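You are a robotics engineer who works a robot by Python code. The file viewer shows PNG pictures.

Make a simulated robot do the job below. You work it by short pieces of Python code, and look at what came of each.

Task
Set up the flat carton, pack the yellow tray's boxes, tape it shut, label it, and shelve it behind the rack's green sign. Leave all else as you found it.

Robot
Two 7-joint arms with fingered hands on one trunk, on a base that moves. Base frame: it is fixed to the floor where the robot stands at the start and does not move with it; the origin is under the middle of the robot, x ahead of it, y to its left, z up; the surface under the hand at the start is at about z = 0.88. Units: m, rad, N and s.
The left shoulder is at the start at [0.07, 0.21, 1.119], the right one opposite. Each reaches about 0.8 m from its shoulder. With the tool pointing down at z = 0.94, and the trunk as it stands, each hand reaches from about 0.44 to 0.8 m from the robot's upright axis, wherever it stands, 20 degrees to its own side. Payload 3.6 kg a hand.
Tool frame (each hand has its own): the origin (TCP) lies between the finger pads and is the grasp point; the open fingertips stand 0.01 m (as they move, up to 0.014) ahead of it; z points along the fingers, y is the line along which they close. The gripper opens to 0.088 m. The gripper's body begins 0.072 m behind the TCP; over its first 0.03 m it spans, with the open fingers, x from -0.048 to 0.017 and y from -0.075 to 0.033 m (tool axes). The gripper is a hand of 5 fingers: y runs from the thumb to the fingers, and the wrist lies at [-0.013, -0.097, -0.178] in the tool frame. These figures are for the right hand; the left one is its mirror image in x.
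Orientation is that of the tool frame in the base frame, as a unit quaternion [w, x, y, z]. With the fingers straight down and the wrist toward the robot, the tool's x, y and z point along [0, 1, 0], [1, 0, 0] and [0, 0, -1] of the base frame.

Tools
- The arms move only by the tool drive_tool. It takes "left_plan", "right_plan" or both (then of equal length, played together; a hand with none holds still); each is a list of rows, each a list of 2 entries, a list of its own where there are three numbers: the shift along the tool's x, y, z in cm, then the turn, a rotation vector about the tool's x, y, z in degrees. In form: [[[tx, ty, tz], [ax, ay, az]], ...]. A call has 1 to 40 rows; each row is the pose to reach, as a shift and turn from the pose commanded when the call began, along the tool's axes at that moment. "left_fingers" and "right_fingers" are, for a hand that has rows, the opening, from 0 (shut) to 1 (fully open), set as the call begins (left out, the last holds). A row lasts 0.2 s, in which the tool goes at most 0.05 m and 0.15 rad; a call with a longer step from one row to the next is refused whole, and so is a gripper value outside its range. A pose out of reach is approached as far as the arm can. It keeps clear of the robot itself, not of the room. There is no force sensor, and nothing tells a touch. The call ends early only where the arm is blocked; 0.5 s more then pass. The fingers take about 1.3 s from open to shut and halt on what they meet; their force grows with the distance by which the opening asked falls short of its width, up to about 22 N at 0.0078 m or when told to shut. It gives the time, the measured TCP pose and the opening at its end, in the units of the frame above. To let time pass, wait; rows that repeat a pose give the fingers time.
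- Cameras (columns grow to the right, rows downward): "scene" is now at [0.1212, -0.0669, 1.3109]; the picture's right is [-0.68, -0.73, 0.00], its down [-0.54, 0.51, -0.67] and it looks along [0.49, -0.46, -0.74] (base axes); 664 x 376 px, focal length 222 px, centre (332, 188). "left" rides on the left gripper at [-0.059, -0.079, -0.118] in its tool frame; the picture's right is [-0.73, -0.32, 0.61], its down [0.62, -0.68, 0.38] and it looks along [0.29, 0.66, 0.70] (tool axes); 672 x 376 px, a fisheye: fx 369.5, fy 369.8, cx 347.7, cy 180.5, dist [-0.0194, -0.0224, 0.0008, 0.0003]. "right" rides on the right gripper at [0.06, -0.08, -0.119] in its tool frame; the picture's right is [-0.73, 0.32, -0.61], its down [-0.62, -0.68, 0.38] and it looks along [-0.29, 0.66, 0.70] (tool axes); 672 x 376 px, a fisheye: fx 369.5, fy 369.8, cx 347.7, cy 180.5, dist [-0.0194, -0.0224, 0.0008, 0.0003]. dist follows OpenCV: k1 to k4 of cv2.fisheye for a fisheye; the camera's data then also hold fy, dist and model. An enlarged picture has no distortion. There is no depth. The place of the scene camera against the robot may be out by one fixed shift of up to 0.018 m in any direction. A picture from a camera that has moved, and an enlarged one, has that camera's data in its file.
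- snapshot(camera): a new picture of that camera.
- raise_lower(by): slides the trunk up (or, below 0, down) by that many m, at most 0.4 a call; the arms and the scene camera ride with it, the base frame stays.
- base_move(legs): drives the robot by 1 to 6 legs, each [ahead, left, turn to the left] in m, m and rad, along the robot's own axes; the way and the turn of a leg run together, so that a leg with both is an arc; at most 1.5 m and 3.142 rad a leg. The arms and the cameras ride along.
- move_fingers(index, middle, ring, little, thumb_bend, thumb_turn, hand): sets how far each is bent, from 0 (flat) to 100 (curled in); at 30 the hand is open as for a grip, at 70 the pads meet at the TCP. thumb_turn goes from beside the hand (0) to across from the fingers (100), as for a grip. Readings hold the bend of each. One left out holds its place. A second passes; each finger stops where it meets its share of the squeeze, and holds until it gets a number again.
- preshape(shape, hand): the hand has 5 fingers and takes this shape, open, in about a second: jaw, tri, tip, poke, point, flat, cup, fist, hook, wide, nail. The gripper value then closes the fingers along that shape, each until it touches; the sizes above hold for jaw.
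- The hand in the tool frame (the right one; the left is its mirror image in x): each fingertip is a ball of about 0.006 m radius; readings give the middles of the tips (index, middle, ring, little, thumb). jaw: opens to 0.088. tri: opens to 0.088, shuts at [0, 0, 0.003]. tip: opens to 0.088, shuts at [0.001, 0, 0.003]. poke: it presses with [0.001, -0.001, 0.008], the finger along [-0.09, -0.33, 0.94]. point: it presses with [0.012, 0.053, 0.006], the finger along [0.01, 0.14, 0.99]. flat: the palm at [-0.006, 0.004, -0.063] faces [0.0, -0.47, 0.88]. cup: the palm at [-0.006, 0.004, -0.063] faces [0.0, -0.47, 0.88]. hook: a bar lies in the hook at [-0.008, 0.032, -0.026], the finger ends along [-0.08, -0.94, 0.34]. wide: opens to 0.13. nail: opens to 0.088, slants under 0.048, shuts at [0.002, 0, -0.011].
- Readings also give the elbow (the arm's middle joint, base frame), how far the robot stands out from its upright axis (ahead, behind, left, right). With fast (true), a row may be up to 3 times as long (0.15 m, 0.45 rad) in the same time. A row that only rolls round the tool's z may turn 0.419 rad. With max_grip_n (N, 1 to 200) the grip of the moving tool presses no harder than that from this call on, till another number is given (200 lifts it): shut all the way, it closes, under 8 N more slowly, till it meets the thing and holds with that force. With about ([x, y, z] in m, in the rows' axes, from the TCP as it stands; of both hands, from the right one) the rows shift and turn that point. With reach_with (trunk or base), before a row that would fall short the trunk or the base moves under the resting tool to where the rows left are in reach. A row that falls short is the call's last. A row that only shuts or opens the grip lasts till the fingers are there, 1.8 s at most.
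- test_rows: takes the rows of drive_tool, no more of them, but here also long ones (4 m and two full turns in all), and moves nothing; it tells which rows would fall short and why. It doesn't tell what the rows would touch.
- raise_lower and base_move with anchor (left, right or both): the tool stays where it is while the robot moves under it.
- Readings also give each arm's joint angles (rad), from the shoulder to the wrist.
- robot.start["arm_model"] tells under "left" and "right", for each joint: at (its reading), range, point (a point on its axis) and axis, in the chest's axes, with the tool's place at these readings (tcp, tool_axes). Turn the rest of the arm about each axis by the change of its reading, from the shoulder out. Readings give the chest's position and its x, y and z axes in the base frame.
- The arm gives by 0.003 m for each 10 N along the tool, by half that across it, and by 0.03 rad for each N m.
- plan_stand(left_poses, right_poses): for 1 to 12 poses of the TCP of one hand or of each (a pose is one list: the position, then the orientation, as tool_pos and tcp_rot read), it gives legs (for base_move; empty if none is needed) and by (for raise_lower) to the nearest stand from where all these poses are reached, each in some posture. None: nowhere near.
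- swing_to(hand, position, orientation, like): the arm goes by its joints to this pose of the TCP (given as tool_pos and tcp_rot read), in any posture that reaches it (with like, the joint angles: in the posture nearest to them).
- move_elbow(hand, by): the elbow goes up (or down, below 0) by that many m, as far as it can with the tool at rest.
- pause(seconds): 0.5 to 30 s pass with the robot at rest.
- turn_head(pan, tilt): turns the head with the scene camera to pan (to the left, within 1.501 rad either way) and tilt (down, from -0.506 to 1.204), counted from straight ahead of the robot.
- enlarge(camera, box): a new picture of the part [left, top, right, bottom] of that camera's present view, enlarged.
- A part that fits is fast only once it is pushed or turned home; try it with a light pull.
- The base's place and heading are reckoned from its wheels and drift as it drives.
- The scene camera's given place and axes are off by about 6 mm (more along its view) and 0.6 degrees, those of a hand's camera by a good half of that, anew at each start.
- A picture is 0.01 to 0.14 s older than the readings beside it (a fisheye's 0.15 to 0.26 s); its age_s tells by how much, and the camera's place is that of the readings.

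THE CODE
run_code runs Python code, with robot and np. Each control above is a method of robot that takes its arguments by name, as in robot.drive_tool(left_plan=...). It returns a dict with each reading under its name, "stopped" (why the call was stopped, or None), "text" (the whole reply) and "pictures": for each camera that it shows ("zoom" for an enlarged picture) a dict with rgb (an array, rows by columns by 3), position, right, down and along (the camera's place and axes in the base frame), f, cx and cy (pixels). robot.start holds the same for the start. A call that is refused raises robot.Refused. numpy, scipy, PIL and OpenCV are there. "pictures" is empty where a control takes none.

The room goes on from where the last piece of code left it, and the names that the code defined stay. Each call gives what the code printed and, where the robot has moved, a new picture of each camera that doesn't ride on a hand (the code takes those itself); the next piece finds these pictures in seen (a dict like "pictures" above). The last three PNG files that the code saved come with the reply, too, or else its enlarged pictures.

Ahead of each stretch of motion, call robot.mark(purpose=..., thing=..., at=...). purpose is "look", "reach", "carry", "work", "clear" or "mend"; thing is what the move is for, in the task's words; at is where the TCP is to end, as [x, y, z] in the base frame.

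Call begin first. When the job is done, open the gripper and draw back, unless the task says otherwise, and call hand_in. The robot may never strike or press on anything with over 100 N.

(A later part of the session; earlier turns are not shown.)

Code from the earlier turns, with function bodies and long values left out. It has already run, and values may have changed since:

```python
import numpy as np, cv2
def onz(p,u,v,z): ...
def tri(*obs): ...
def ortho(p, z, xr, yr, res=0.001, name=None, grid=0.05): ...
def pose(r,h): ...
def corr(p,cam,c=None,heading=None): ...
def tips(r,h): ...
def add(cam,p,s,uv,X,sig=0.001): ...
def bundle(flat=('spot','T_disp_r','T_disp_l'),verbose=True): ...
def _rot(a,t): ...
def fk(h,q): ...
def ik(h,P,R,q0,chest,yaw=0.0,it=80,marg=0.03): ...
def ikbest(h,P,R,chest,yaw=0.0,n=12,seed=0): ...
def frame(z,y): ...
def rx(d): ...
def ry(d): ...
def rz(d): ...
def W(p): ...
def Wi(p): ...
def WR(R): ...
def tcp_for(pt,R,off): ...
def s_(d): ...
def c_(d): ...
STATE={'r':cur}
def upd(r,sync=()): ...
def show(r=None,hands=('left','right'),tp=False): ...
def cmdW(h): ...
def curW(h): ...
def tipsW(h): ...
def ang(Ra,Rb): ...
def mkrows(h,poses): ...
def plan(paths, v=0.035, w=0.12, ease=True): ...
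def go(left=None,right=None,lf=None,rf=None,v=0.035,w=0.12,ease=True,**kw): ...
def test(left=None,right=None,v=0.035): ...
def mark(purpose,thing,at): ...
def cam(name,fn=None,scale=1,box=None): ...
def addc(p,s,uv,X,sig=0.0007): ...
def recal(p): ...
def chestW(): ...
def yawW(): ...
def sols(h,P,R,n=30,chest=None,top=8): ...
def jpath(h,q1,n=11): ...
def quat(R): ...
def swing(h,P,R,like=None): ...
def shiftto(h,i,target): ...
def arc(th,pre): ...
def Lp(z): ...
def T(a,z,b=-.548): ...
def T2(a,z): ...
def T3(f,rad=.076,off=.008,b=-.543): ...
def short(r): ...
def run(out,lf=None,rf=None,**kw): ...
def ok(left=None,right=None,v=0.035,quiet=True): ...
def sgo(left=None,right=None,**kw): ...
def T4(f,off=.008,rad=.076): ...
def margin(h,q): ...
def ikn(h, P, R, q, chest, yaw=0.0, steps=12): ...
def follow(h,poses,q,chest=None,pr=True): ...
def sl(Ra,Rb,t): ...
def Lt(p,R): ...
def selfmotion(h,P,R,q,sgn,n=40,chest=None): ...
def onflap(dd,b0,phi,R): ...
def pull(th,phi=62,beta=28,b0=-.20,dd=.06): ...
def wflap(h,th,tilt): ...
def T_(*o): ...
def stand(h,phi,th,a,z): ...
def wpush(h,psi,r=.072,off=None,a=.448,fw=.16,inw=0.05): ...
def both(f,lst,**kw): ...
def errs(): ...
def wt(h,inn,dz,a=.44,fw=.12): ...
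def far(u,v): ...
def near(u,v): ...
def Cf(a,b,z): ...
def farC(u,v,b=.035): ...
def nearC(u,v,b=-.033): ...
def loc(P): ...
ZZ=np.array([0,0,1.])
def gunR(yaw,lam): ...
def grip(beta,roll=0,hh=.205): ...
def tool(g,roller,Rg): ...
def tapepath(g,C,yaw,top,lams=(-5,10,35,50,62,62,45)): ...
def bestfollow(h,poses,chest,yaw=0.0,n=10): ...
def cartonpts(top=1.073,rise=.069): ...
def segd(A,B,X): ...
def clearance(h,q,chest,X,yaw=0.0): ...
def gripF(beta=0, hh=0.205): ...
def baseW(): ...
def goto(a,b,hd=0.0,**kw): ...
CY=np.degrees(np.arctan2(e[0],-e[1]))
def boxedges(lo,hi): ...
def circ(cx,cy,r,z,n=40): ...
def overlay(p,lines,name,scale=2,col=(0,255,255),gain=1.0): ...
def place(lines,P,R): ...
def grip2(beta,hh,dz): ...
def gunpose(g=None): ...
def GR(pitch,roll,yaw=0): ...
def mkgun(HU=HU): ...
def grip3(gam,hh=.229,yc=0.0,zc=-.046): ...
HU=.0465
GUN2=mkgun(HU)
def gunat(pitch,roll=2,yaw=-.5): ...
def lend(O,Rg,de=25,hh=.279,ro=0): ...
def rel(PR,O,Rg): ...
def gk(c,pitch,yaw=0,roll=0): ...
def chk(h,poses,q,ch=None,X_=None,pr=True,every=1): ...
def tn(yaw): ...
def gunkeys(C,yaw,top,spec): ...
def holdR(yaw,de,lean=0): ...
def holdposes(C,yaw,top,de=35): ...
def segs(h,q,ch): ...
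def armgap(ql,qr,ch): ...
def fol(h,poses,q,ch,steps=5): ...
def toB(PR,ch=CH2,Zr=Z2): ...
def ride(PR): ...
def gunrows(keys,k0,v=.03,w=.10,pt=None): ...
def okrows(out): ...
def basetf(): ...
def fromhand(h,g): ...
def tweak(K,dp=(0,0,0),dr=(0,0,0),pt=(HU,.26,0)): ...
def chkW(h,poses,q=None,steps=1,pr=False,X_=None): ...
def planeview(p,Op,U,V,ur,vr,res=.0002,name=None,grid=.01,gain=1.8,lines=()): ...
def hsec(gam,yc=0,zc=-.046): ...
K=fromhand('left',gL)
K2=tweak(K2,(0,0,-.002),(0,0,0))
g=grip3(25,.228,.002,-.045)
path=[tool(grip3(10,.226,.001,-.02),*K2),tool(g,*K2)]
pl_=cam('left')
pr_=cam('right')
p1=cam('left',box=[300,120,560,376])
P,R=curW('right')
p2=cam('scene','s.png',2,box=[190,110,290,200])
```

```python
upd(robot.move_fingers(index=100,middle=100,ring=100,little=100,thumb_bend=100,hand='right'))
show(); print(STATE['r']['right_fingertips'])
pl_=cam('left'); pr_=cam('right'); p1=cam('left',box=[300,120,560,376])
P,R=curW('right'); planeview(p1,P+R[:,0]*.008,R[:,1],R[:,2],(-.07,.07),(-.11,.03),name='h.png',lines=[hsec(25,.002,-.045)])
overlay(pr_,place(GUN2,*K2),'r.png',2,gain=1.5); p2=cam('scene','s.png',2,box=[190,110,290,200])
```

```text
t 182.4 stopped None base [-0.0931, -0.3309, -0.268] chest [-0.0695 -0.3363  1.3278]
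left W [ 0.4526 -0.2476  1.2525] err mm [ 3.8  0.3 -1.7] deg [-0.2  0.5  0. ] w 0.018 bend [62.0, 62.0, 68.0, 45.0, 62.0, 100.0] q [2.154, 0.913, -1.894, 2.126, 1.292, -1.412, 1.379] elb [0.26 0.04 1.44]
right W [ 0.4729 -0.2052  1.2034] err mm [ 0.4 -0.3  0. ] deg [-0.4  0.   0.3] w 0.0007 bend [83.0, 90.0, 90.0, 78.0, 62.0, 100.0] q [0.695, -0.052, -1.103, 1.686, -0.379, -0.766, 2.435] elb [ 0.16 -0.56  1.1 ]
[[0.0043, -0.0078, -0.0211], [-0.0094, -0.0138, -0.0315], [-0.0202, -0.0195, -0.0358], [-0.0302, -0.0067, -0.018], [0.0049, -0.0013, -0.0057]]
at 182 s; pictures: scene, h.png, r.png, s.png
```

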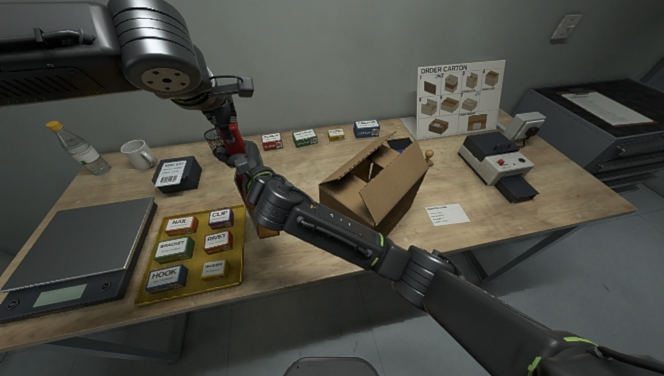

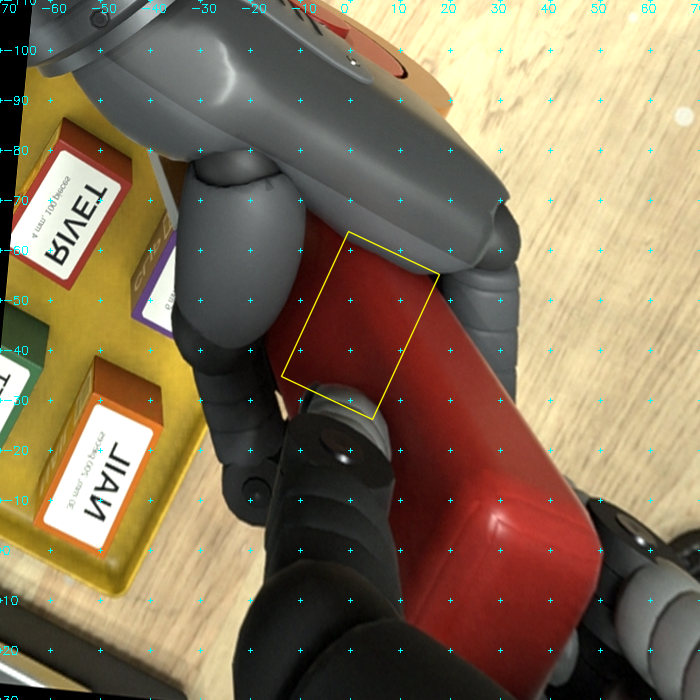

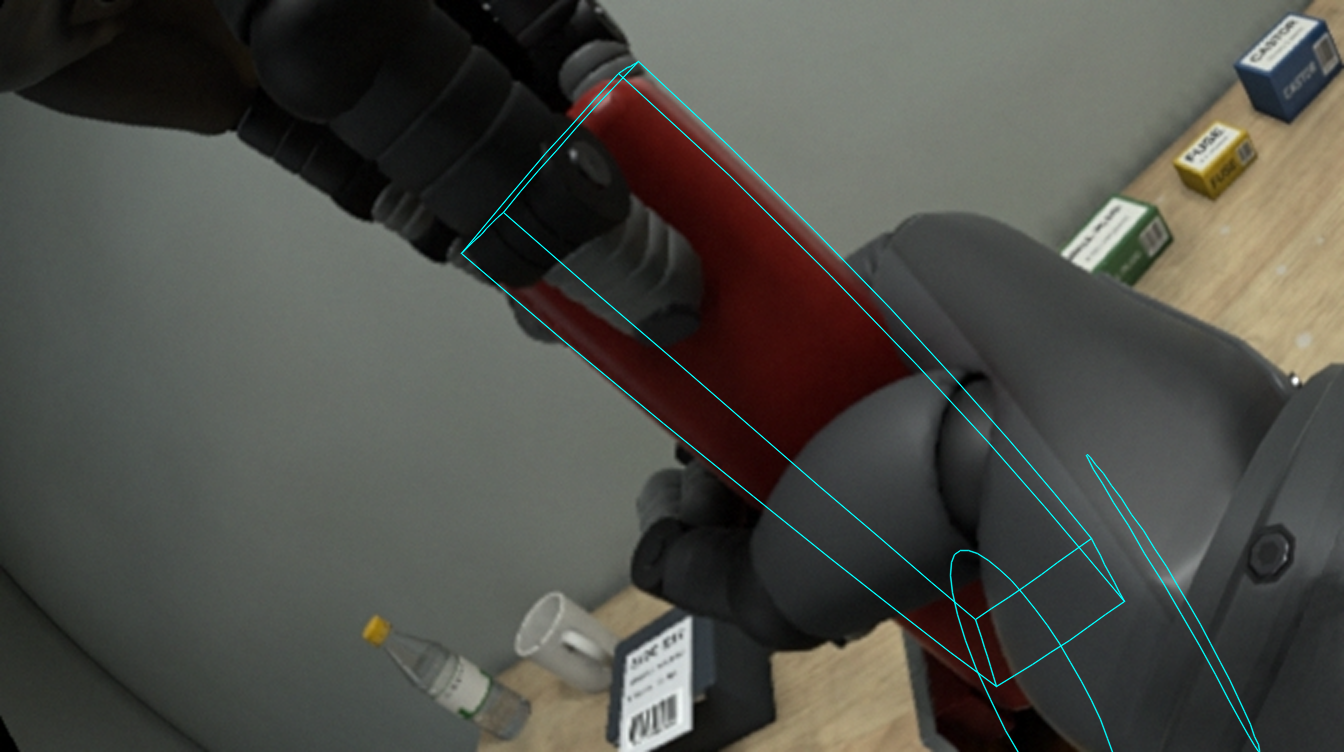

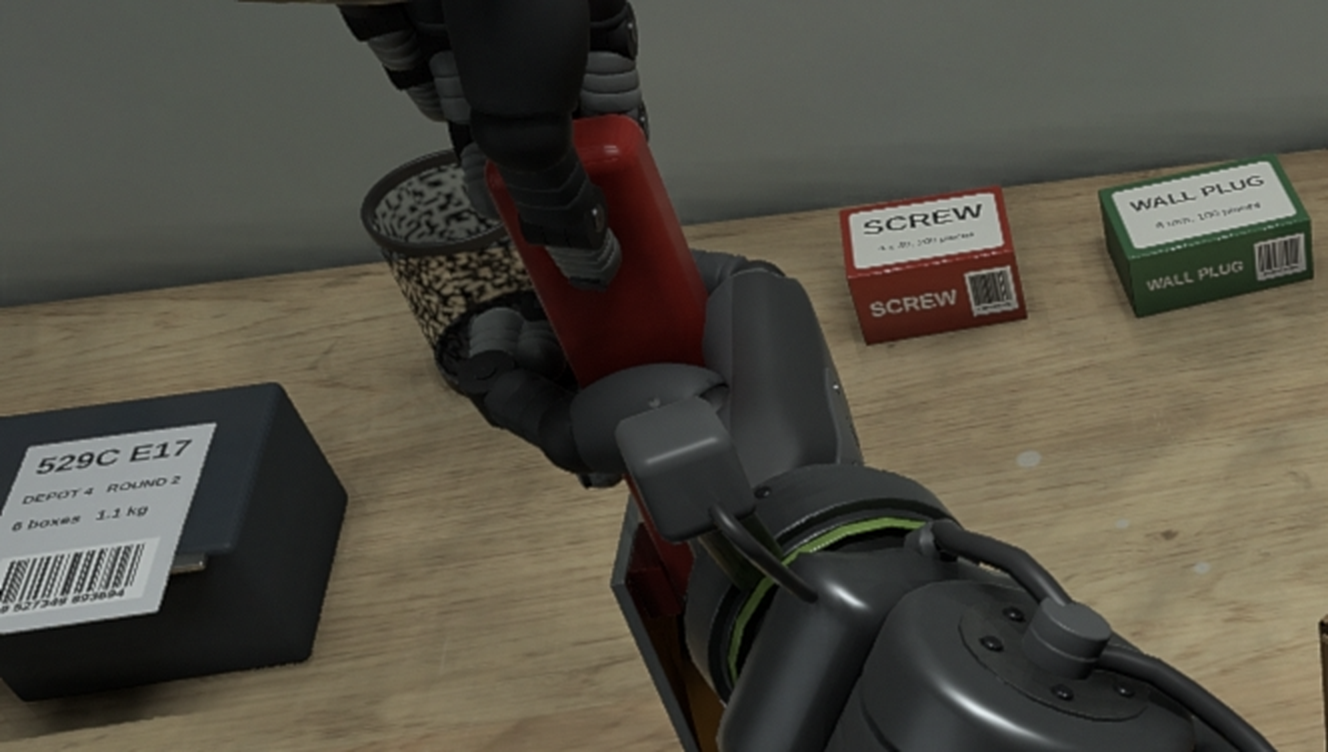

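```python
PL,RL=cmdW('left')
pl=plan({'left':[(PL+[.005,.005,.04],rx(-8)@RL),(PL+[.0,.07,.06],rx(-22)@RL)]},.03,.12)['left']
out={'left':[(PL,RL)]*3+pl}
assert okrows(out)
mark('clear','tape gun',pl[-1][0]); run(out,lf=.7)
show(); print(STATE['r']['right_fingertips'])
pl_=cam('left'); pr_=cam('right'); ps=cam('scene')
K3=fromhand('right',g)
overlay(ps,place(GUN2,*K3),'s.png',2); overlay(pl_,place(GUN2,*K3),'l.png',2,gain=1.4); overlay(pr_,place(GUN2,*K3),'r.png',2,gain=1.5)
```

```text
t 186.6 stopped None base [-0.0931, -0.3309, -0.268] chest [-0.0696 -0.3355  1.3284]
left W [ 0.451  -0.1789  1.3124] err mm [ 2.2 -1.1 -1.8] deg [-0.   0.2 -0. ] w 0.0588 bend [42.0, 42.0, 42.0, 43.0, 44.0, 99.0] q [2.321, 1.306, -1.897, 2.117, 1.517, -1.196, 1.148] elb [0.18 0.12 1.4 ]
right W [ 0.4736 -0.2065  1.2033] err mm [ 1.  -1.5 -0.1] deg [ 0.2 -0.   0.1] w 0.006 bend [86.0, 90.0, 90.0, 78.0, 79.0, 100.0] q [0.686, -0.051, -1.098, 1.684, -0.389, -0.757, 2.443] elb [ 0.16 -0.56  1.1 ]
[[0.0038, -0.0078, -0.0268], [-0.0095, -0.0137, -0.0335], [-0.0202, -0.0195, -0.0358], [-0.0298, -0.0067, -0.0183], [0.0045, 0.0018, -0.0094]]
at 187 s; pictures: scene, s.png, l.png, r.png
```

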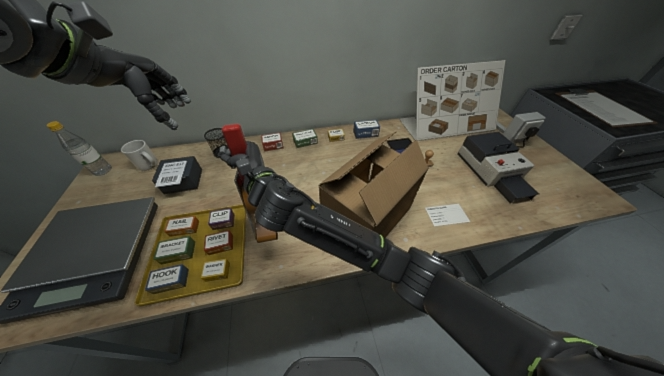

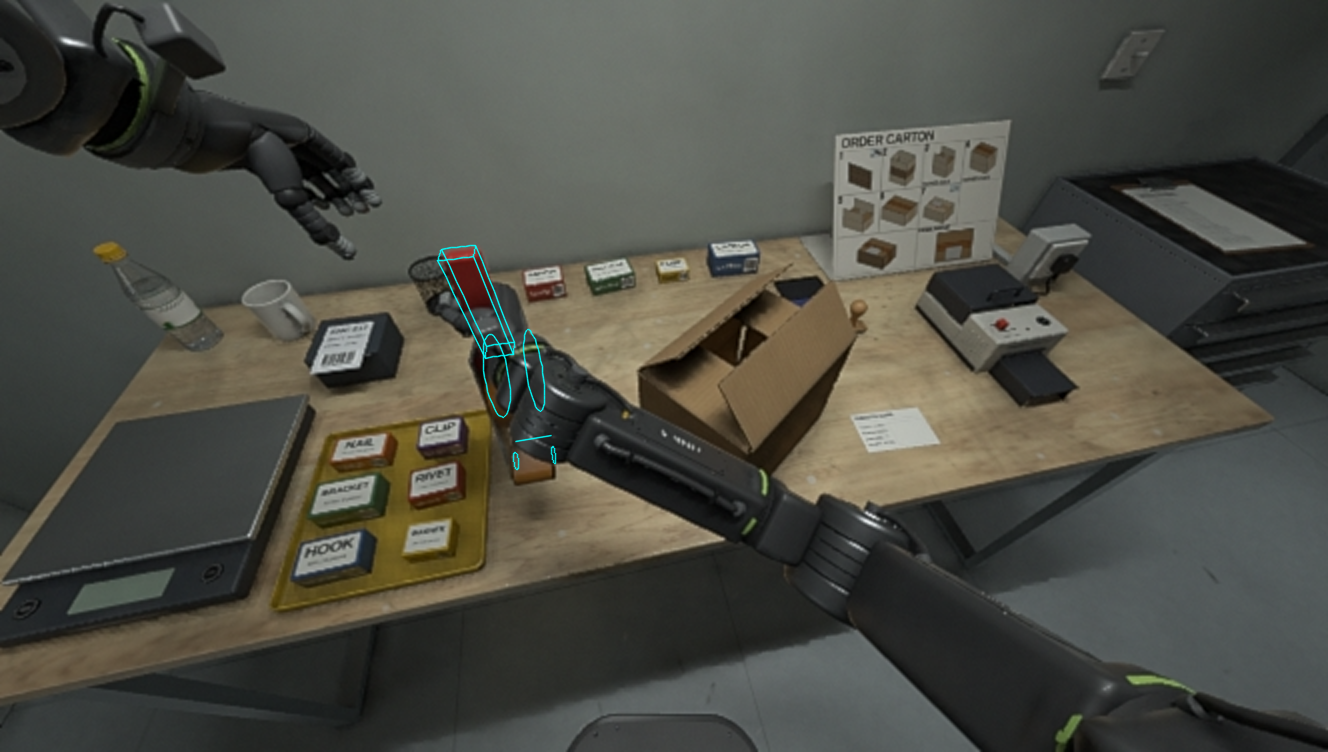

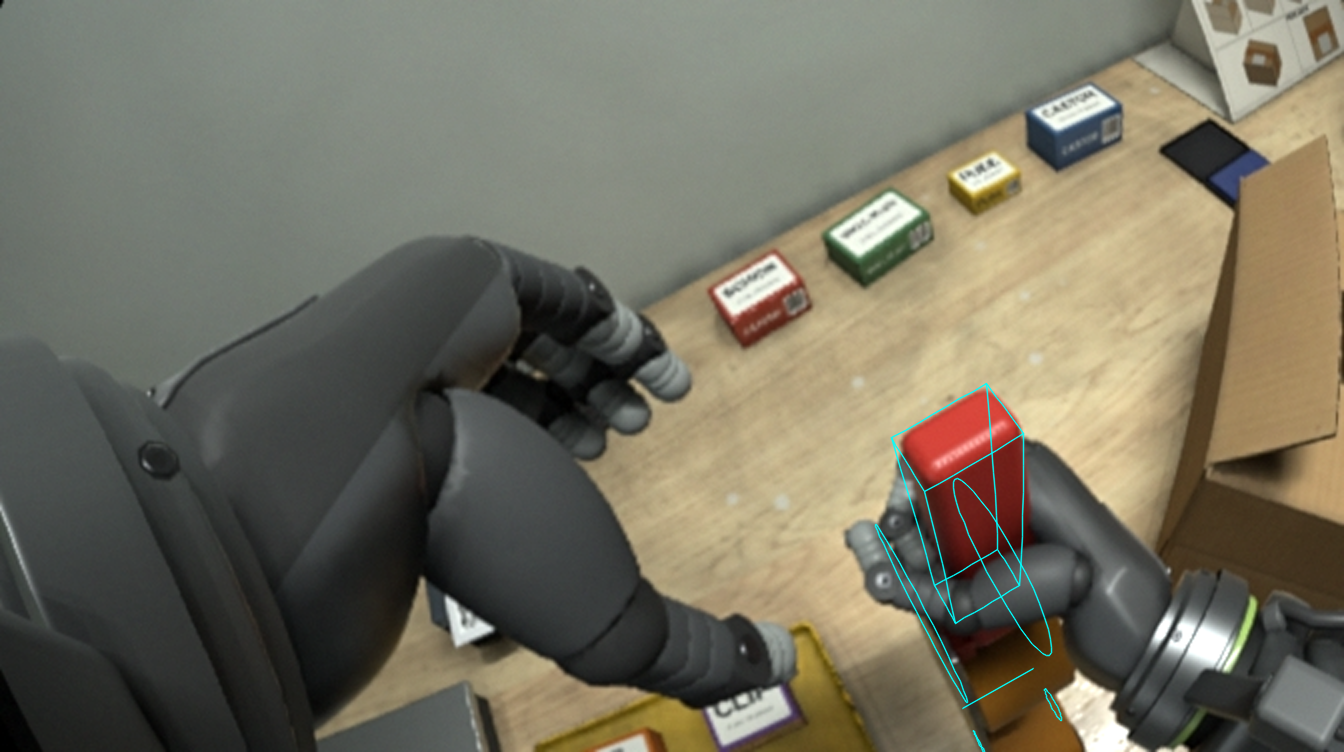

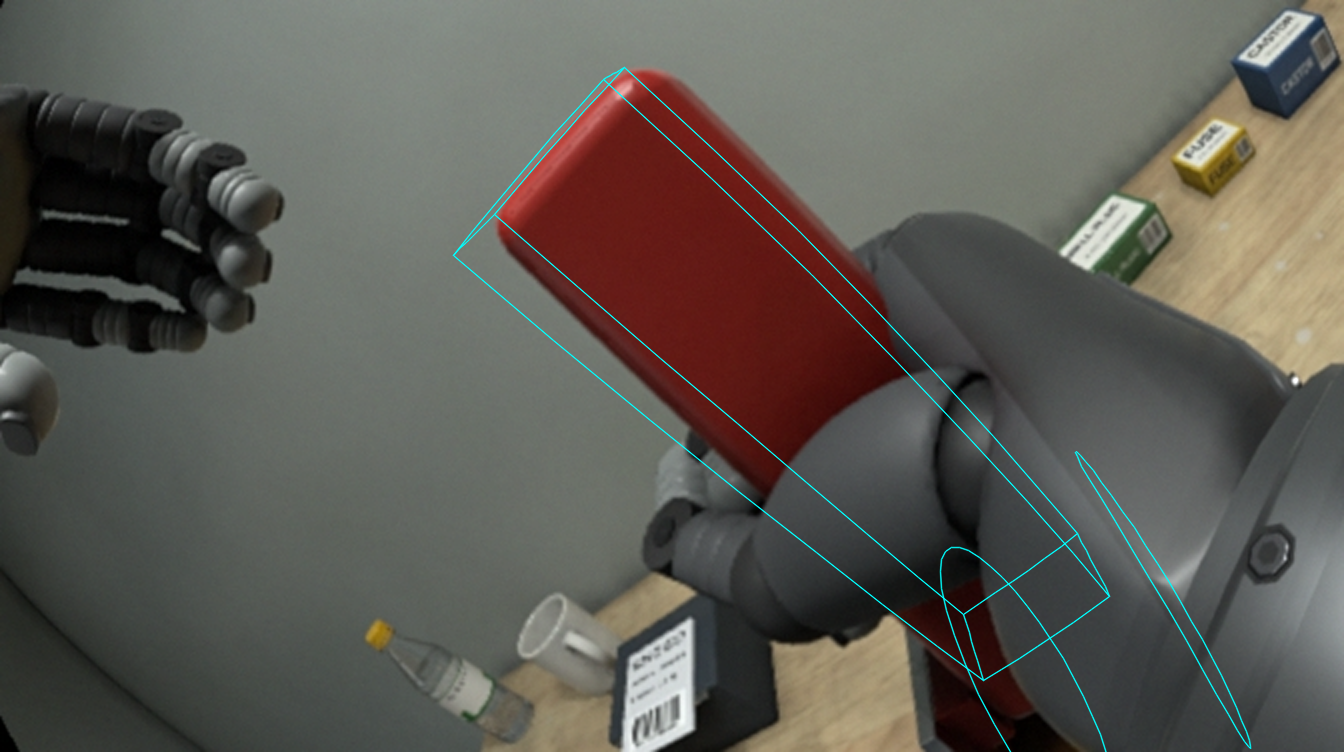

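```python
def cartonlines(top=1.073,L=.131,Wd=.091):
    out=[np.array([Cf(sa*Wd,sb*L,z) for sa,sb in((1,1),(1,-1),(-1,-1),(-1,1),(1,1))]) for z in(.88,top)]
    out+=[np.array([Cf(sa*Wd,sb*L,z) for z in (.88,top)]) for sa in(-1,1) for sb in (-1,1)]
    return [np.vstack([np.linspace(a,b,8) for a,b in zip(L_[:-1],L_[1:])]) for L_ in out]
p2=cam('scene',box=[300,120,450,250]); overlay(p2,cartonlines(),'s.png',2,gain=1.3)
p1=cam('left',box=[500,50,672,376]); overlay(p1,cartonlines()+place(GUN2,*K3),'l.png',2,gain=1.4)
p3=cam('scene',box=[205,115,305,250]); overlay(p3,place(GUN2,*K3),'s2.png',2,gain=1.3)
print(p1['rgb'].shape)
```

```text
(672, 672, 3)
at 187 s; pictures: s.png, l.png, s2.png
```

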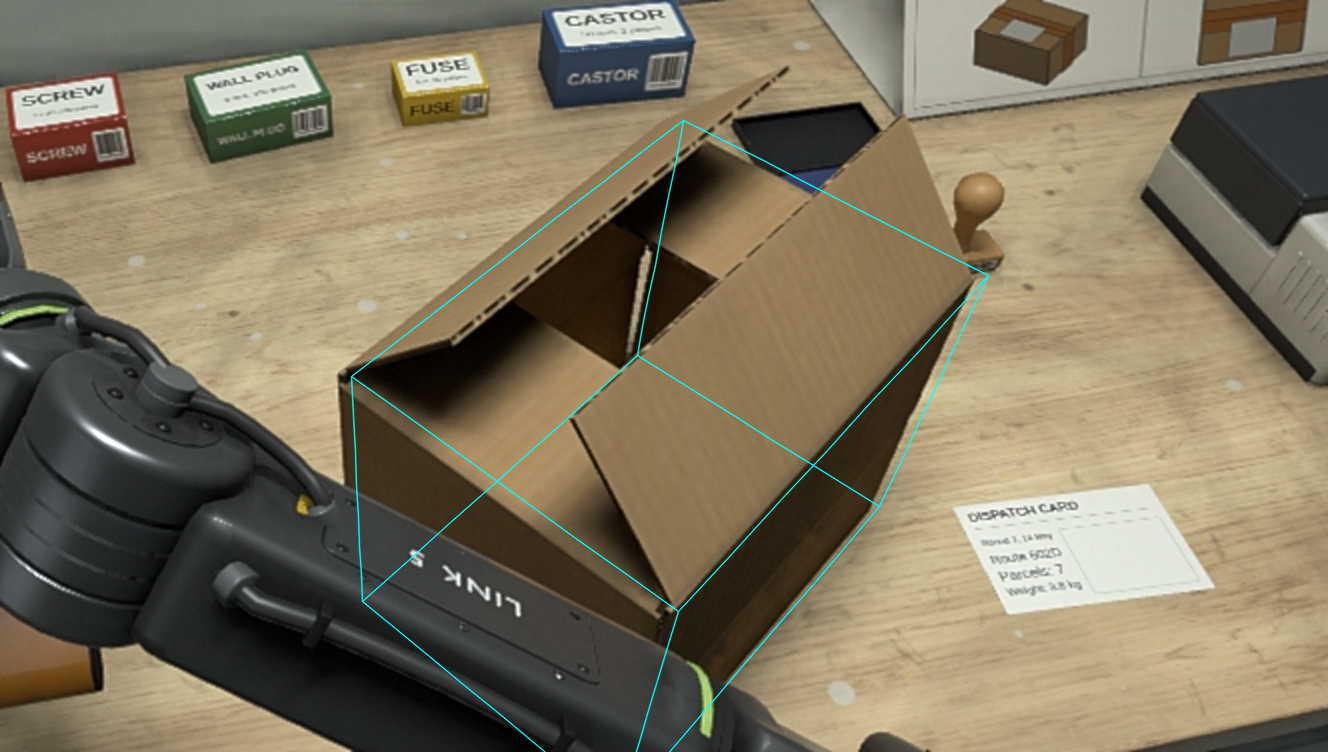

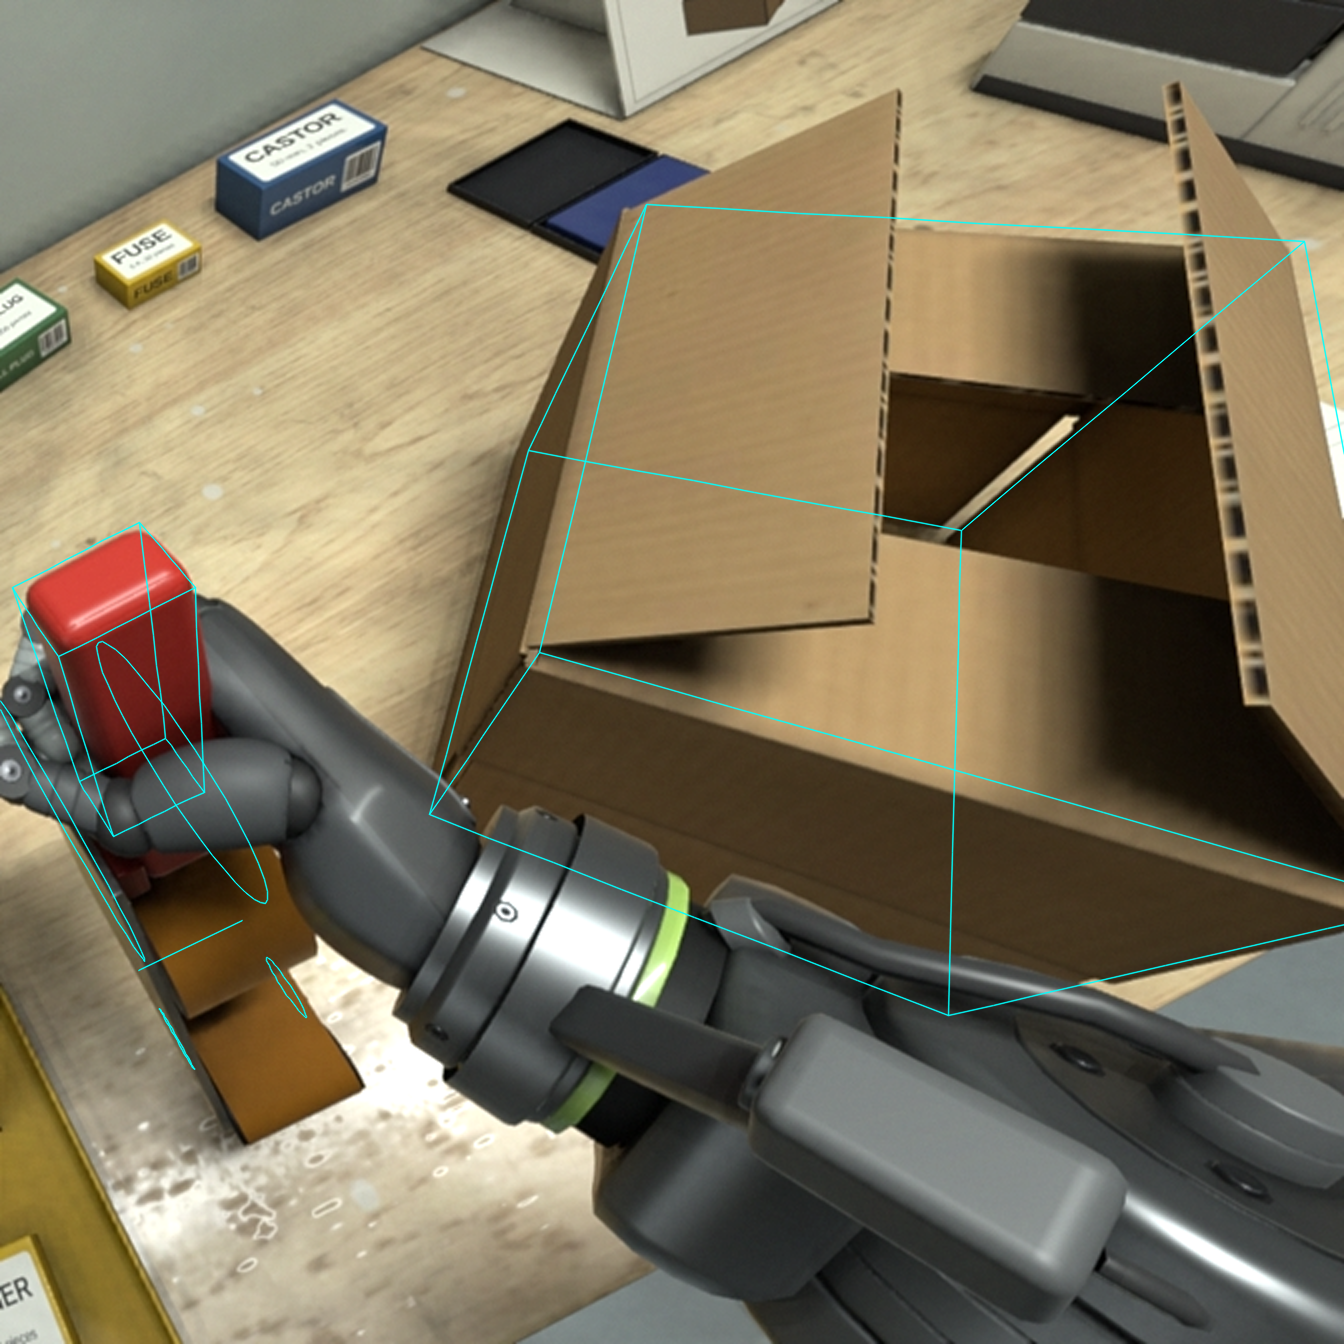

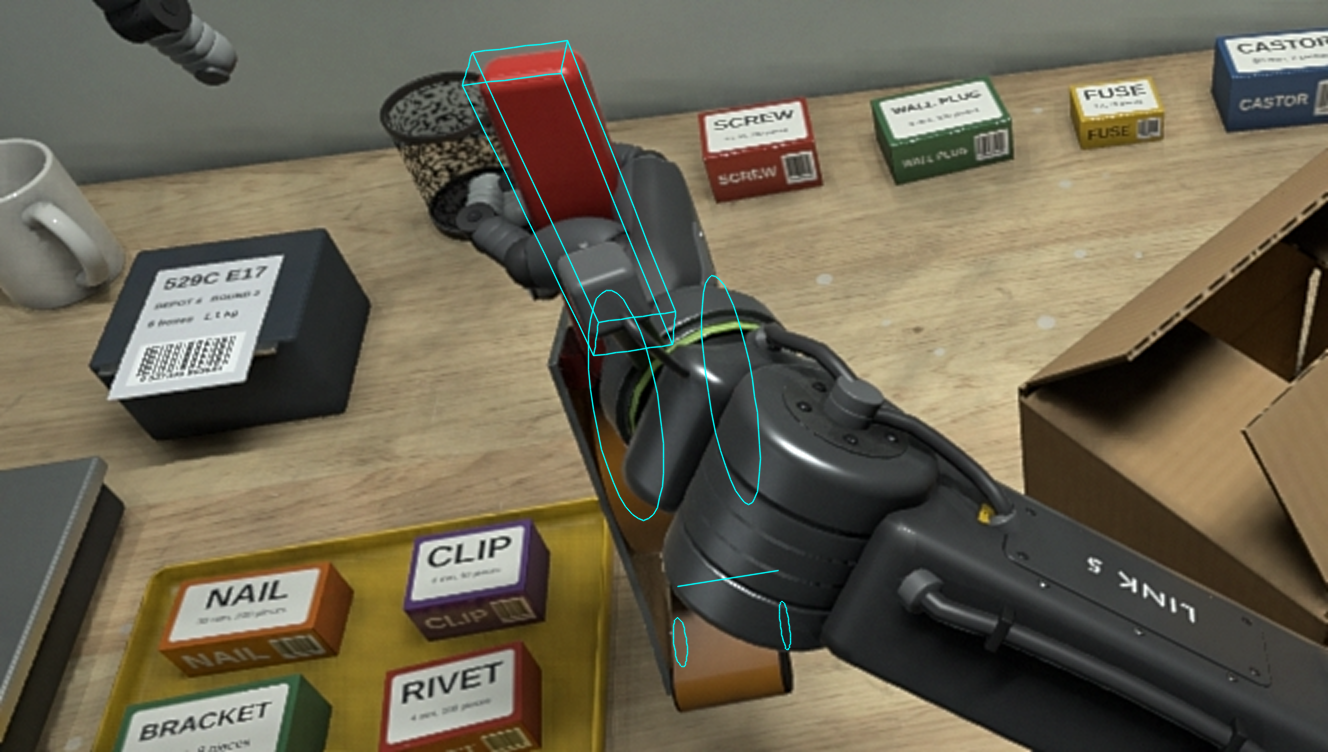

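```python
pts={'far lead':((453,342),(870,619)),'far start':((787,68),(897,91)),'near lead':((574,417),(1268,703)),'near start':((903,116),(1180,84)),'far crease lead':((341,372),(525,649))}
Q={}
for k,(a,b) in pts.items():
    Q[k],e=T_((p2,2,a),(p1,2,b)); print(k,Q[k].round(4),loc(Q[k]).round(4),e)
for nm,uv in (('near crease lead',(671,607)),('near crease start',(978,272))): print(nm,loc(onz(p2,uv[0]/2,uv[1]/2,1.074)).round(4))
print('far crease start',loc(onz(p1,624/2,210/2,1.074)).round(4))
print('W crease lead',loc(onz(p1,532/2,668/2,1.070)).round(4),loc(onz(p1,1330/2,890/2,1.070)).round(4),'start',loc(onz(p1,900/2,230/2,1.070)).round(4),loc(onz(p1,1180/2,246/2,1.070)).round(4))
K4=tweak(K3,(0.0,0,.0025),(0.7,2,-6),pt=(HU,.25,0))
overlay(p1,place(GUN2,*K4),'l.png',2,gain=1.4); overlay(p3,place(GUN2,*K4),'s2.png',2,gain=1.3); overlay(pr_,place(GUN2,*K4),'r.png',2,gain=1.5)
```

```text
far lead [ 0.4036 -0.4503  1.1368] [0.0323 0.1288 1.1368] [0.0001, 0.0001]
far start [ 0.5518 -0.6535  1.1379] [ 0.0355 -0.1226  1.1379] [0.0003, 0.0003]
near lead [ 0.3515 -0.4847  1.1426] [-0.0302  0.1309  1.1426] [0.0001, 0.0001]
near start [ 0.4982 -0.688   1.1429] [-0.0282 -0.1198  1.1429] [0.0001, 0.0001]
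far crease lead [ 0.4529 -0.4107  1.0741] [0.0954 0.1325 1.0741] [0.0004, 0.0004]
near crease lead [-0.0881  0.1318  1.074 ]
near crease start [-0.0866 -0.1287  1.074 ]
far crease start [ 0.0984 -0.1243  1.074 ]
W crease lead [0.0915 0.1368 1.07  ] [-0.0779  0.1332  1.07  ] start [ 0.0073 -0.1271  1.07  ] [-0.0651 -0.1277  1.07  ]
at 187 s; pictures: l.png, s2.png, r.png
```

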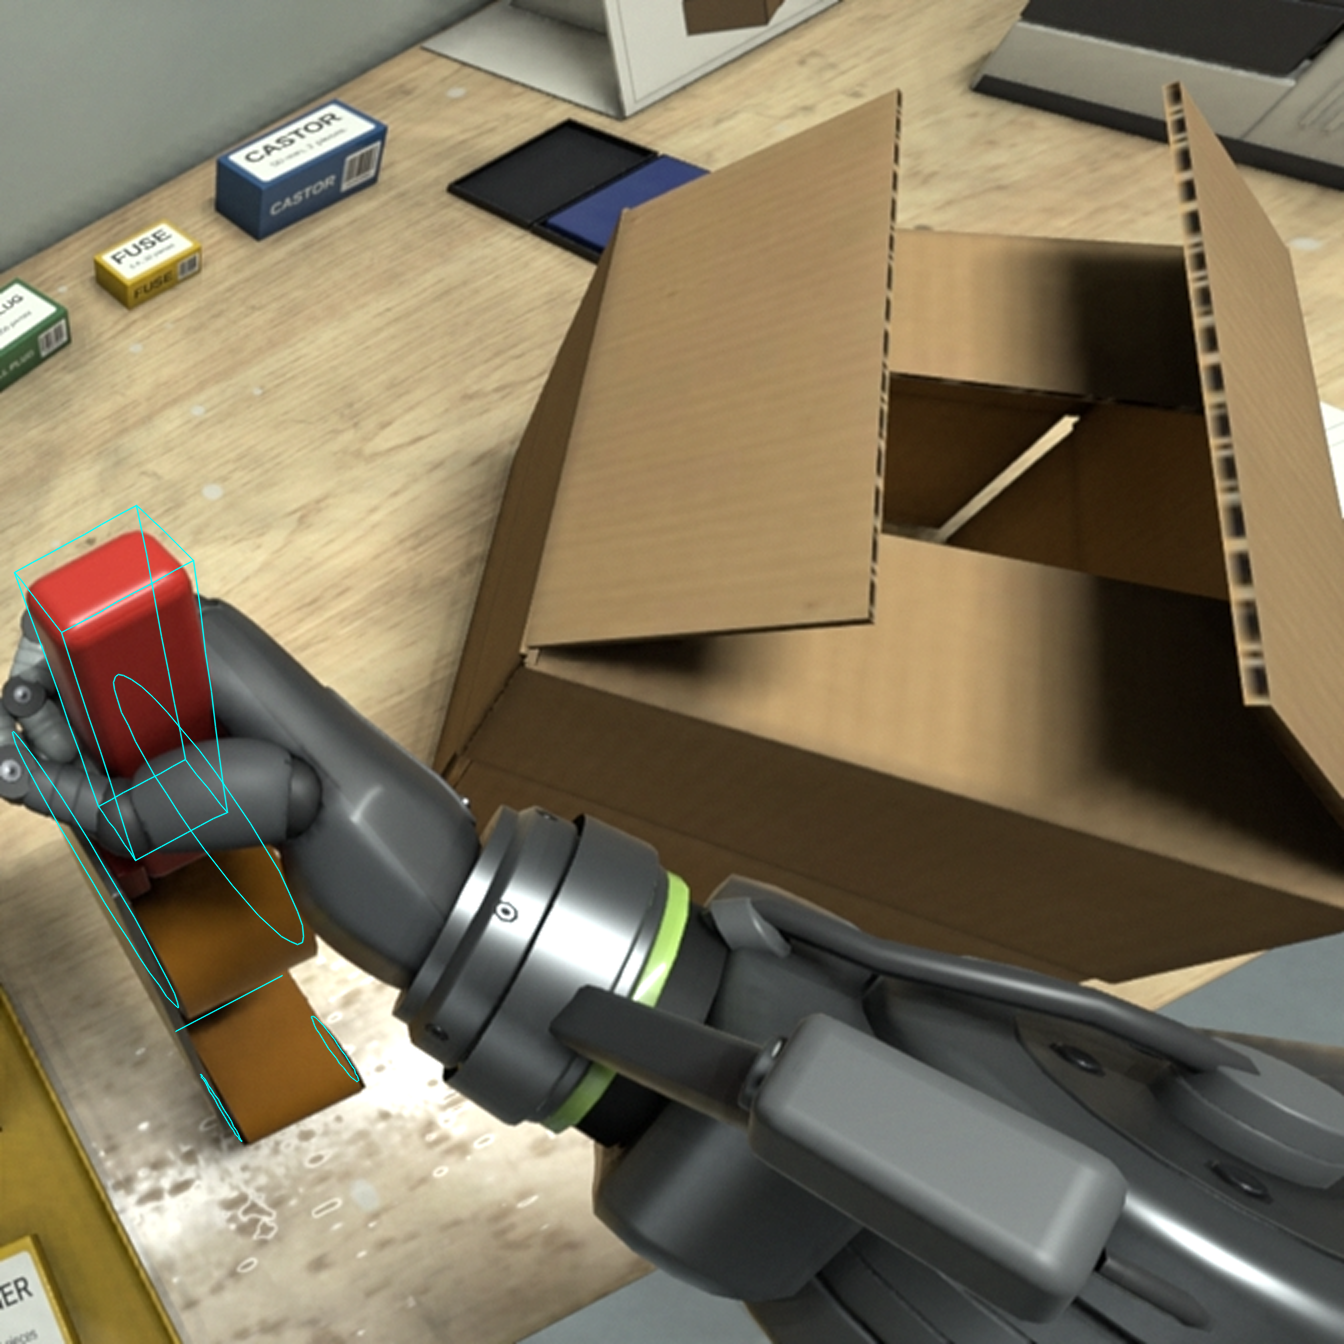

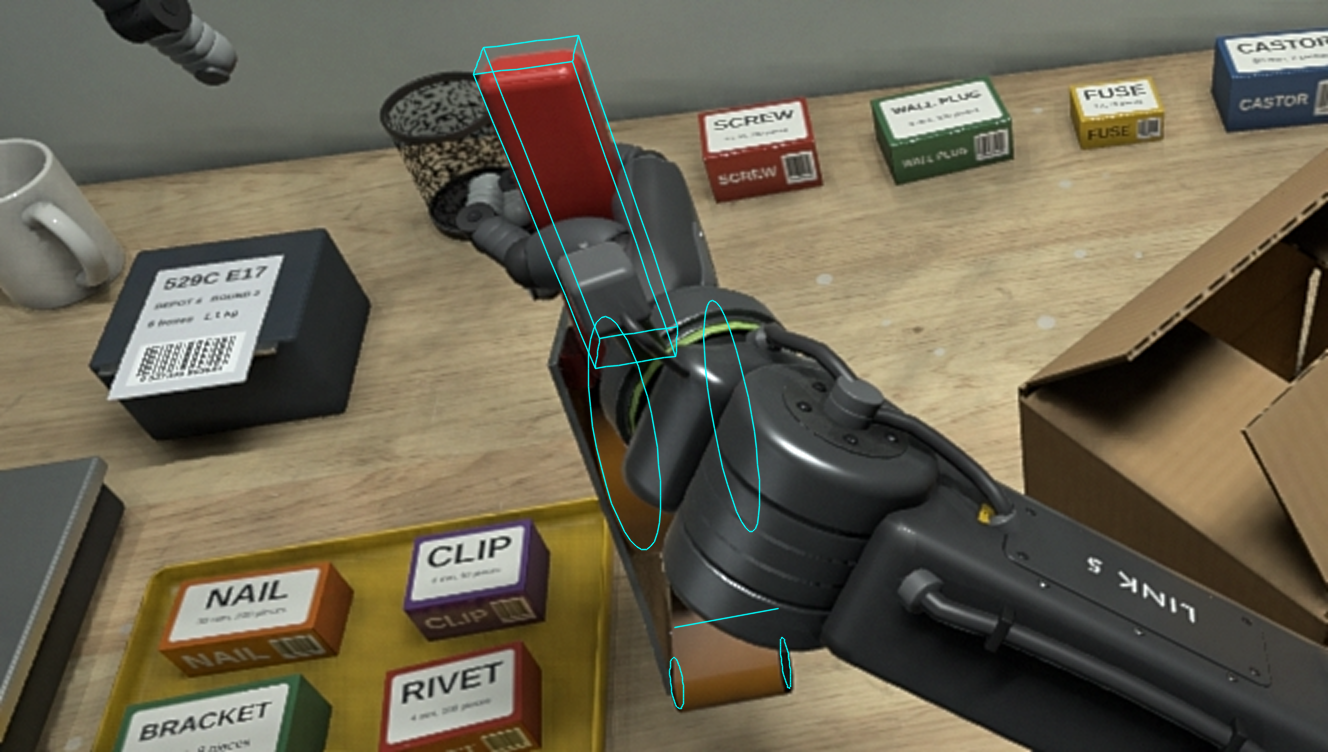

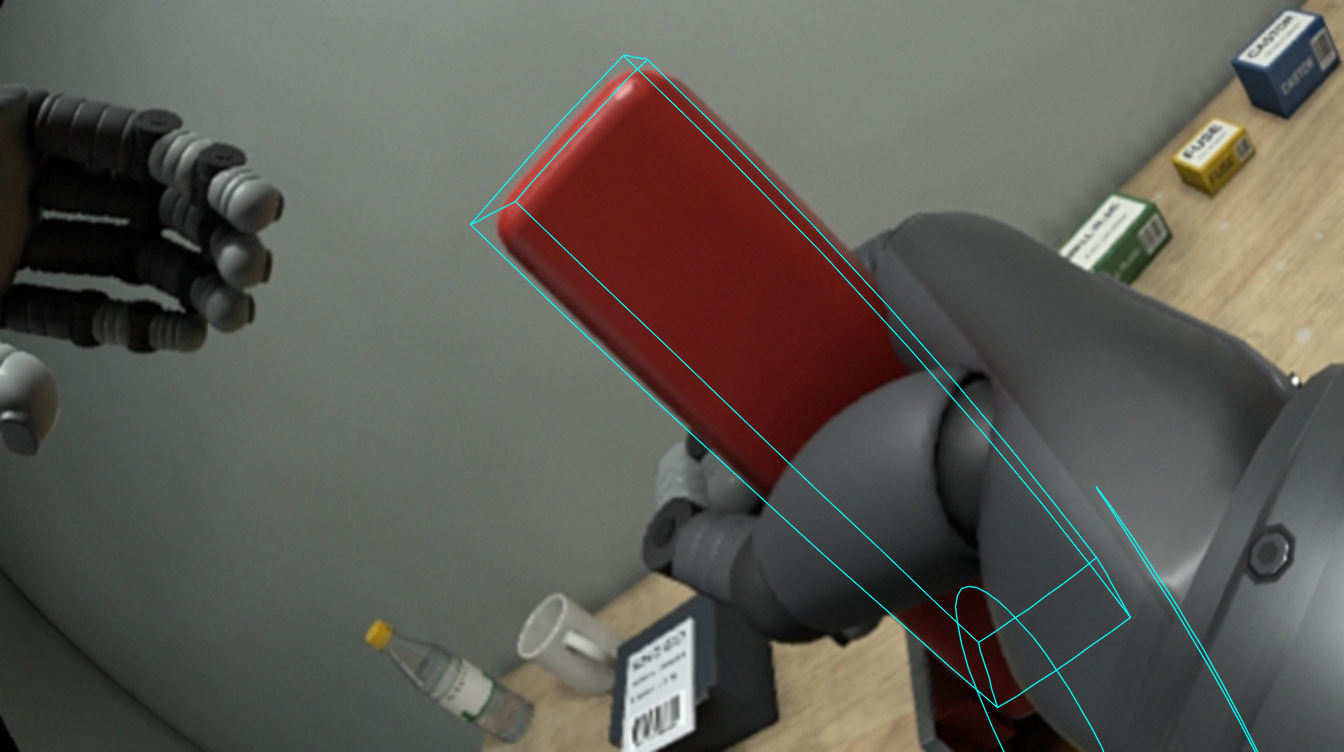

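```python
CC=Cf(.0047,.0037,0); CY=CY+.5; print(CC,CY)
X=cartonpts(1.075,.069); TOP=1.0745
K5=tweak(K4,(0,-.001,0),(0,0,.8),pt=(0,0,0))
GG=rel(curW('right'),*K5); print(GG)
T,N=tn(CY)
def gp(t,z,lam,n=0): return CC+t*T+n*N+(TOP+z)*ZZ,gunR(CY,lam)
K0=fromhand('right',GG); K0=(cmdW('right')[0]-cmdW('right')[1]@GG[1].T@GG[0],cmdW('right')[1]@GG[1].T)
kA=(np.array([.44,-.33,1.12]),sl(K0[1],gunR(CY,2),.25))
kB=(CC+.05*T+.07*N+1.175*ZZ,sl(K0[1],gunR(CY,2),.6))
kC=gp(-.15,.095,2,.01); kD=gp(-.175,.02,2); kE=gp(-.168,-.05,2)
rows=gunrows([kA,kB,kC,kD,kE],K0,v=.042,w=.12)
PR=[tool(GG,*k) for k in rows]
print(len(rows),chkW('right',PR)[:2]); chkW('right',PR[::3],pr=True)
for k in rows[::2]: print(loc(k[0]).round(3),end=' ')
RH=holdR(CY,35,2.6); PH=CC+.045*T+(TOP+.0095)*ZZ
PL0,RL0=cmdW('left')
pl=plan({'left':[(PL0+[.0,-.12,.0],sl(RL0,RH,.45)),(PH+.10*ZZ+.03*T,RH),(PH+.075*ZZ,RH)]},.035,.12)['left']; print(len(pl)); chkW('left',pl[::2]+pl[-1:],pr=True)
```

```text
[ 0.4536 -0.5683  0.    ] 35.864377375778204
(array([ 0.0707,  0.2295, -0.0432]), array([[-0.0904,  0.8871,  0.4526],
       [ 0.9958,  0.0869,  0.0285],
       [-0.014 ,  0.4533, -0.8912]]))
19 (0.28, 0.034)
   r [ 0.72 -0.06 -1.08  1.69 -0.35 -0.8   2.42] 0.34 elb [ 0.17 -0.56  1.11] [0.077, 0.058, 0.115, 0.196]
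   r [ 0.98 -0.   -1.    1.72 -0.19 -1.02  2.41] 0.39 elb [ 0.22 -0.58  1.17] [0.081, 0.064, 0.148, 0.242]
   r [ 1.02  0.07 -0.81  1.77 -0.17 -1.13  2.29] 0.28 elb [ 0.22 -0.61  1.19] [0.101, 0.092, 0.178, 0.27]
   r [ 1.    0.19 -0.62  1.76 -0.19 -1.12  2.2 ] 0.29 elb [ 0.21 -0.65  1.19] [0.126, 0.119, 0.192, 0.283]
   r [ 0.99  0.27 -0.44  1.57 -0.25 -0.95  2.16] 0.46 elb [ 0.2  -0.68  1.19] [0.148, 0.135, 0.187, 0.279]
   r [ 0.93  0.26 -0.31  1.39 -0.42 -0.76  2.2 ] 0.65 elb [ 0.19 -0.68  1.17] [0.144, 0.114, 0.143, 0.233]
   r [ 0.72  0.16 -0.19  1.34 -0.67 -0.55  2.32] 0.56 elb [ 0.16 -0.64  1.12] [0.129, 0.034, 0.043, 0.13]
[0.127 0.29  1.004] [0.134 0.247 1.074] [0.128 0.197 1.123] [0.106 0.137 1.156] [0.076 0.065 1.174] [ 0.049 -0.013  1.174] [ 0.023 -0.098  1.172] [ 0.008 -0.155  1.167] [-0.    -0.175  1.084] [ 0.    -0.168  1.024] 24
   l [ 2.32  1.31 -1.9   2.13  1.52 -1.17  1.1 ] 0.25 elb [0.18 0.12 1.39] [0.428, 0.418, 0.332, 0.361]
   l [ 2.21  1.31 -1.8   2.14  1.52 -1.06  0.91] 0.35 elb [0.19 0.12 1.39] [0.428, 0.408, 0.315, 0.351]
   l [ 2.1   1.29 -1.71  2.14  1.54 -0.96  0.7 ] 0.38 elb [0.2  0.12 1.38] [0.428, 0.397, 0.297, 0.341]
   l [ 2.06  1.25 -1.71  2.12  1.6  -0.85  0.47] 0.4 elb [0.21 0.11 1.38] [0.428, 0.384, 0.278, 0.331]
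   l [ 1.95  1.19 -1.6   2.08  1.68 -0.79  0.2 ] 0.44 elb [0.23 0.1  1.38] [0.428, 0.369, 0.26, 0.319]
   l [ 1.9   1.12 -1.58  2.02  1.8  -0.74 -0.08] 0.49 elb [0.25 0.08 1.38] [0.428, 0.353, 0.242, 0.305]
   l [ 1.84  1.03 -1.55  1.98  1.91 -0.71 -0.37] 0.53 elb [0.26 0.06 1.38] [0.428, 0.329, 0.218, 0.283]
   l [ 1.76  0.94 -1.52  1.94  1.98 -0.71 -0.64] 0.57 elb [0.29 0.04 1.37] [0.428, 0.298, 0.186, 0.253]
   l [ 1.68  0.83 -1.5   1.89  2.03 -0.73 -0.89] 0.62 elb [0.31 0.01 1.36] [0.419, 0.26, 0.15, 0.217]
   l [ 1.61  0.71 -1.48  1.81  2.05 -0.77 -1.14] 0.64 elb [ 0.32 -0.02  1.34] [0.394, 0.218, 0.114, 0.175]
   l [ 1.6   0.56 -1.54  1.7   2.12 -0.8  -1.41] 0.61 elb [ 0.34 -0.06  1.34] [0.362, 0.175, 0.082, 0.128]
   l [ 1.52  0.4  -1.54  1.51  2.11 -0.86 -1.61] 0.55 elb [ 0.35 -0.11  1.32] [0.311, 0.133, 0.051, 0.078]
   l [ 1.5   0.36 -1.54  1.44  2.12 -0.87 -1.65] 0.54 elb [ 0.35 -0.13  1.31] [0.296, 0.123, 0.041, 0.066]
at 187 s; pictures: none, as the robot has not moved
```

```python
def gapW(ql,qr):
    return armgap(ql,qr,np.zeros(3))
def pad(a,n,front=0): return [a[0]]*0+list(a)+[a[-1]]*(n-len(a))
def simgap(out):
    ql=np.array(STATE['r']['left_joint angles']); qr=np.array(STATE['r']['right_joint angles']); gs=[]
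    for a,b in zip(out['left'],out['right']):
        ql=ikn('left',*a,ql,chestW(),yawW(),steps=1)[0]; qr=ikn('right',*b,qr,chestW(),yawW(),steps=1)[0]; gs.append(round(float(gapW(ql,qr)),3))
    return gs
kB=(CC+.05*T+.07*N+1.185*ZZ,kB[1]); kC=gp(-.15,.107,2,.01)
rows=gunrows([kA,kB,kC,kD,kE],K0,v=.036,w=.11); PR=[tool(GG,*k) for k in rows]
pl=plan({'left':[(PL0+[-.02,-.03,.0],sl(RL0,RH,.4)),(PH+.10*ZZ+.05*T,RH),(PH+.078*ZZ,RH)]},.035,.12)['left']
n=max(len(pl),len(PR)); out={'left':pad(pl,n),'right':pad(PR,n)}
gs=simgap(out); print(len(pl),len(PR),gs); good=okrows(out); print(good)
```

```text
24 22 [0.106, 0.091, 0.086, 0.09, 0.101, 0.115, 0.134, 0.156, 0.175, 0.19, 0.199, 0.208, 0.218, 0.226, 0.23, 0.227, 0.212, 0.195, 0.173, 0.147, 0.116, 0.089, 0.062, 0.051]
True
at 187 s; pictures: scene
```

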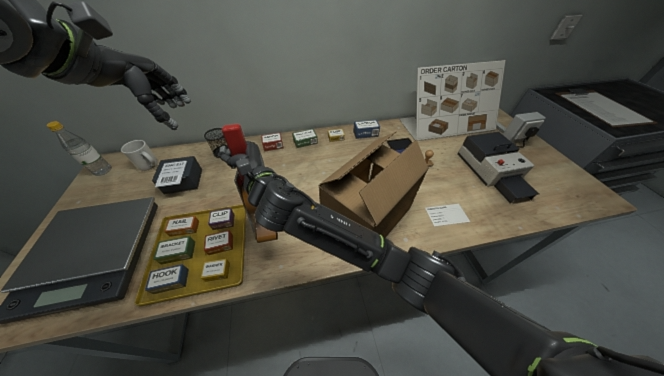

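```python
kD=gp(-.175,.03,2)
rows=gunrows([kA,kB,kC,kD],K0,v=.034,w=.10); PR=[tool(GG,*k) for k in rows]
n=max(len(pl),len(PR)); out={'left':pad(pl,n),'right':pad(PR,n)}
assert okrows(out)
mark('carry','tape gun',PR[-1][0]); run(out,lf=.82)
show(); print([loc(t).round(3) for t in tipsW('left')])
K=fromhand('right',GG)
pl_=cam('left'); pr_=cam('right'); ps=cam('scene')
overlay(ps,place(GUN2,*K)+cartonlines(),'s.png',2); overlay(pl_,place(GUN2,*K)+cartonlines(),'l.png',2,gain=1.2); overlay(pr_,place(GUN2,*K),'r.png',2,gain=1.5)
```

```text
t 192.7 stopped None base [-0.0931, -0.3309, -0.268] chest [-0.0683 -0.3398  1.3269]
left W [ 0.4308 -0.5314  1.1608] err mm [ 3.6  0.4 -1.2] deg [-0.1  0.2 -0.1] w 0.0682 bend [38.0, 37.0, 37.0, 37.0, 40.0, 98.0] q [1.593, 0.374, -1.658, 1.445, 2.265, -0.813, -1.73] elb [ 0.35 -0.12  1.33]
right W [ 0.6287 -0.7349  1.336 ] err mm [ 0.9  0.6 -0.3] deg [-0.1  0.   0. ] w 0.0097 bend [88.0, 90.0, 90.0, 78.0, 81.0, 100.0] q [1.005, 0.469, -0.642, 1.393, -0.398, -0.834, 2.555] elb [ 0.17 -0.73  1.2 ]
[array([-0.038,  0.046,  1.158]), array([-0.039,  0.033,  1.167]), array([-0.038,  0.024,  1.175]), array([-0.037,  0.022,  1.194]), array([0.046, 0.042, 1.158])]
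at 193 s; pictures: scene, s.png, l.png, r.png
```

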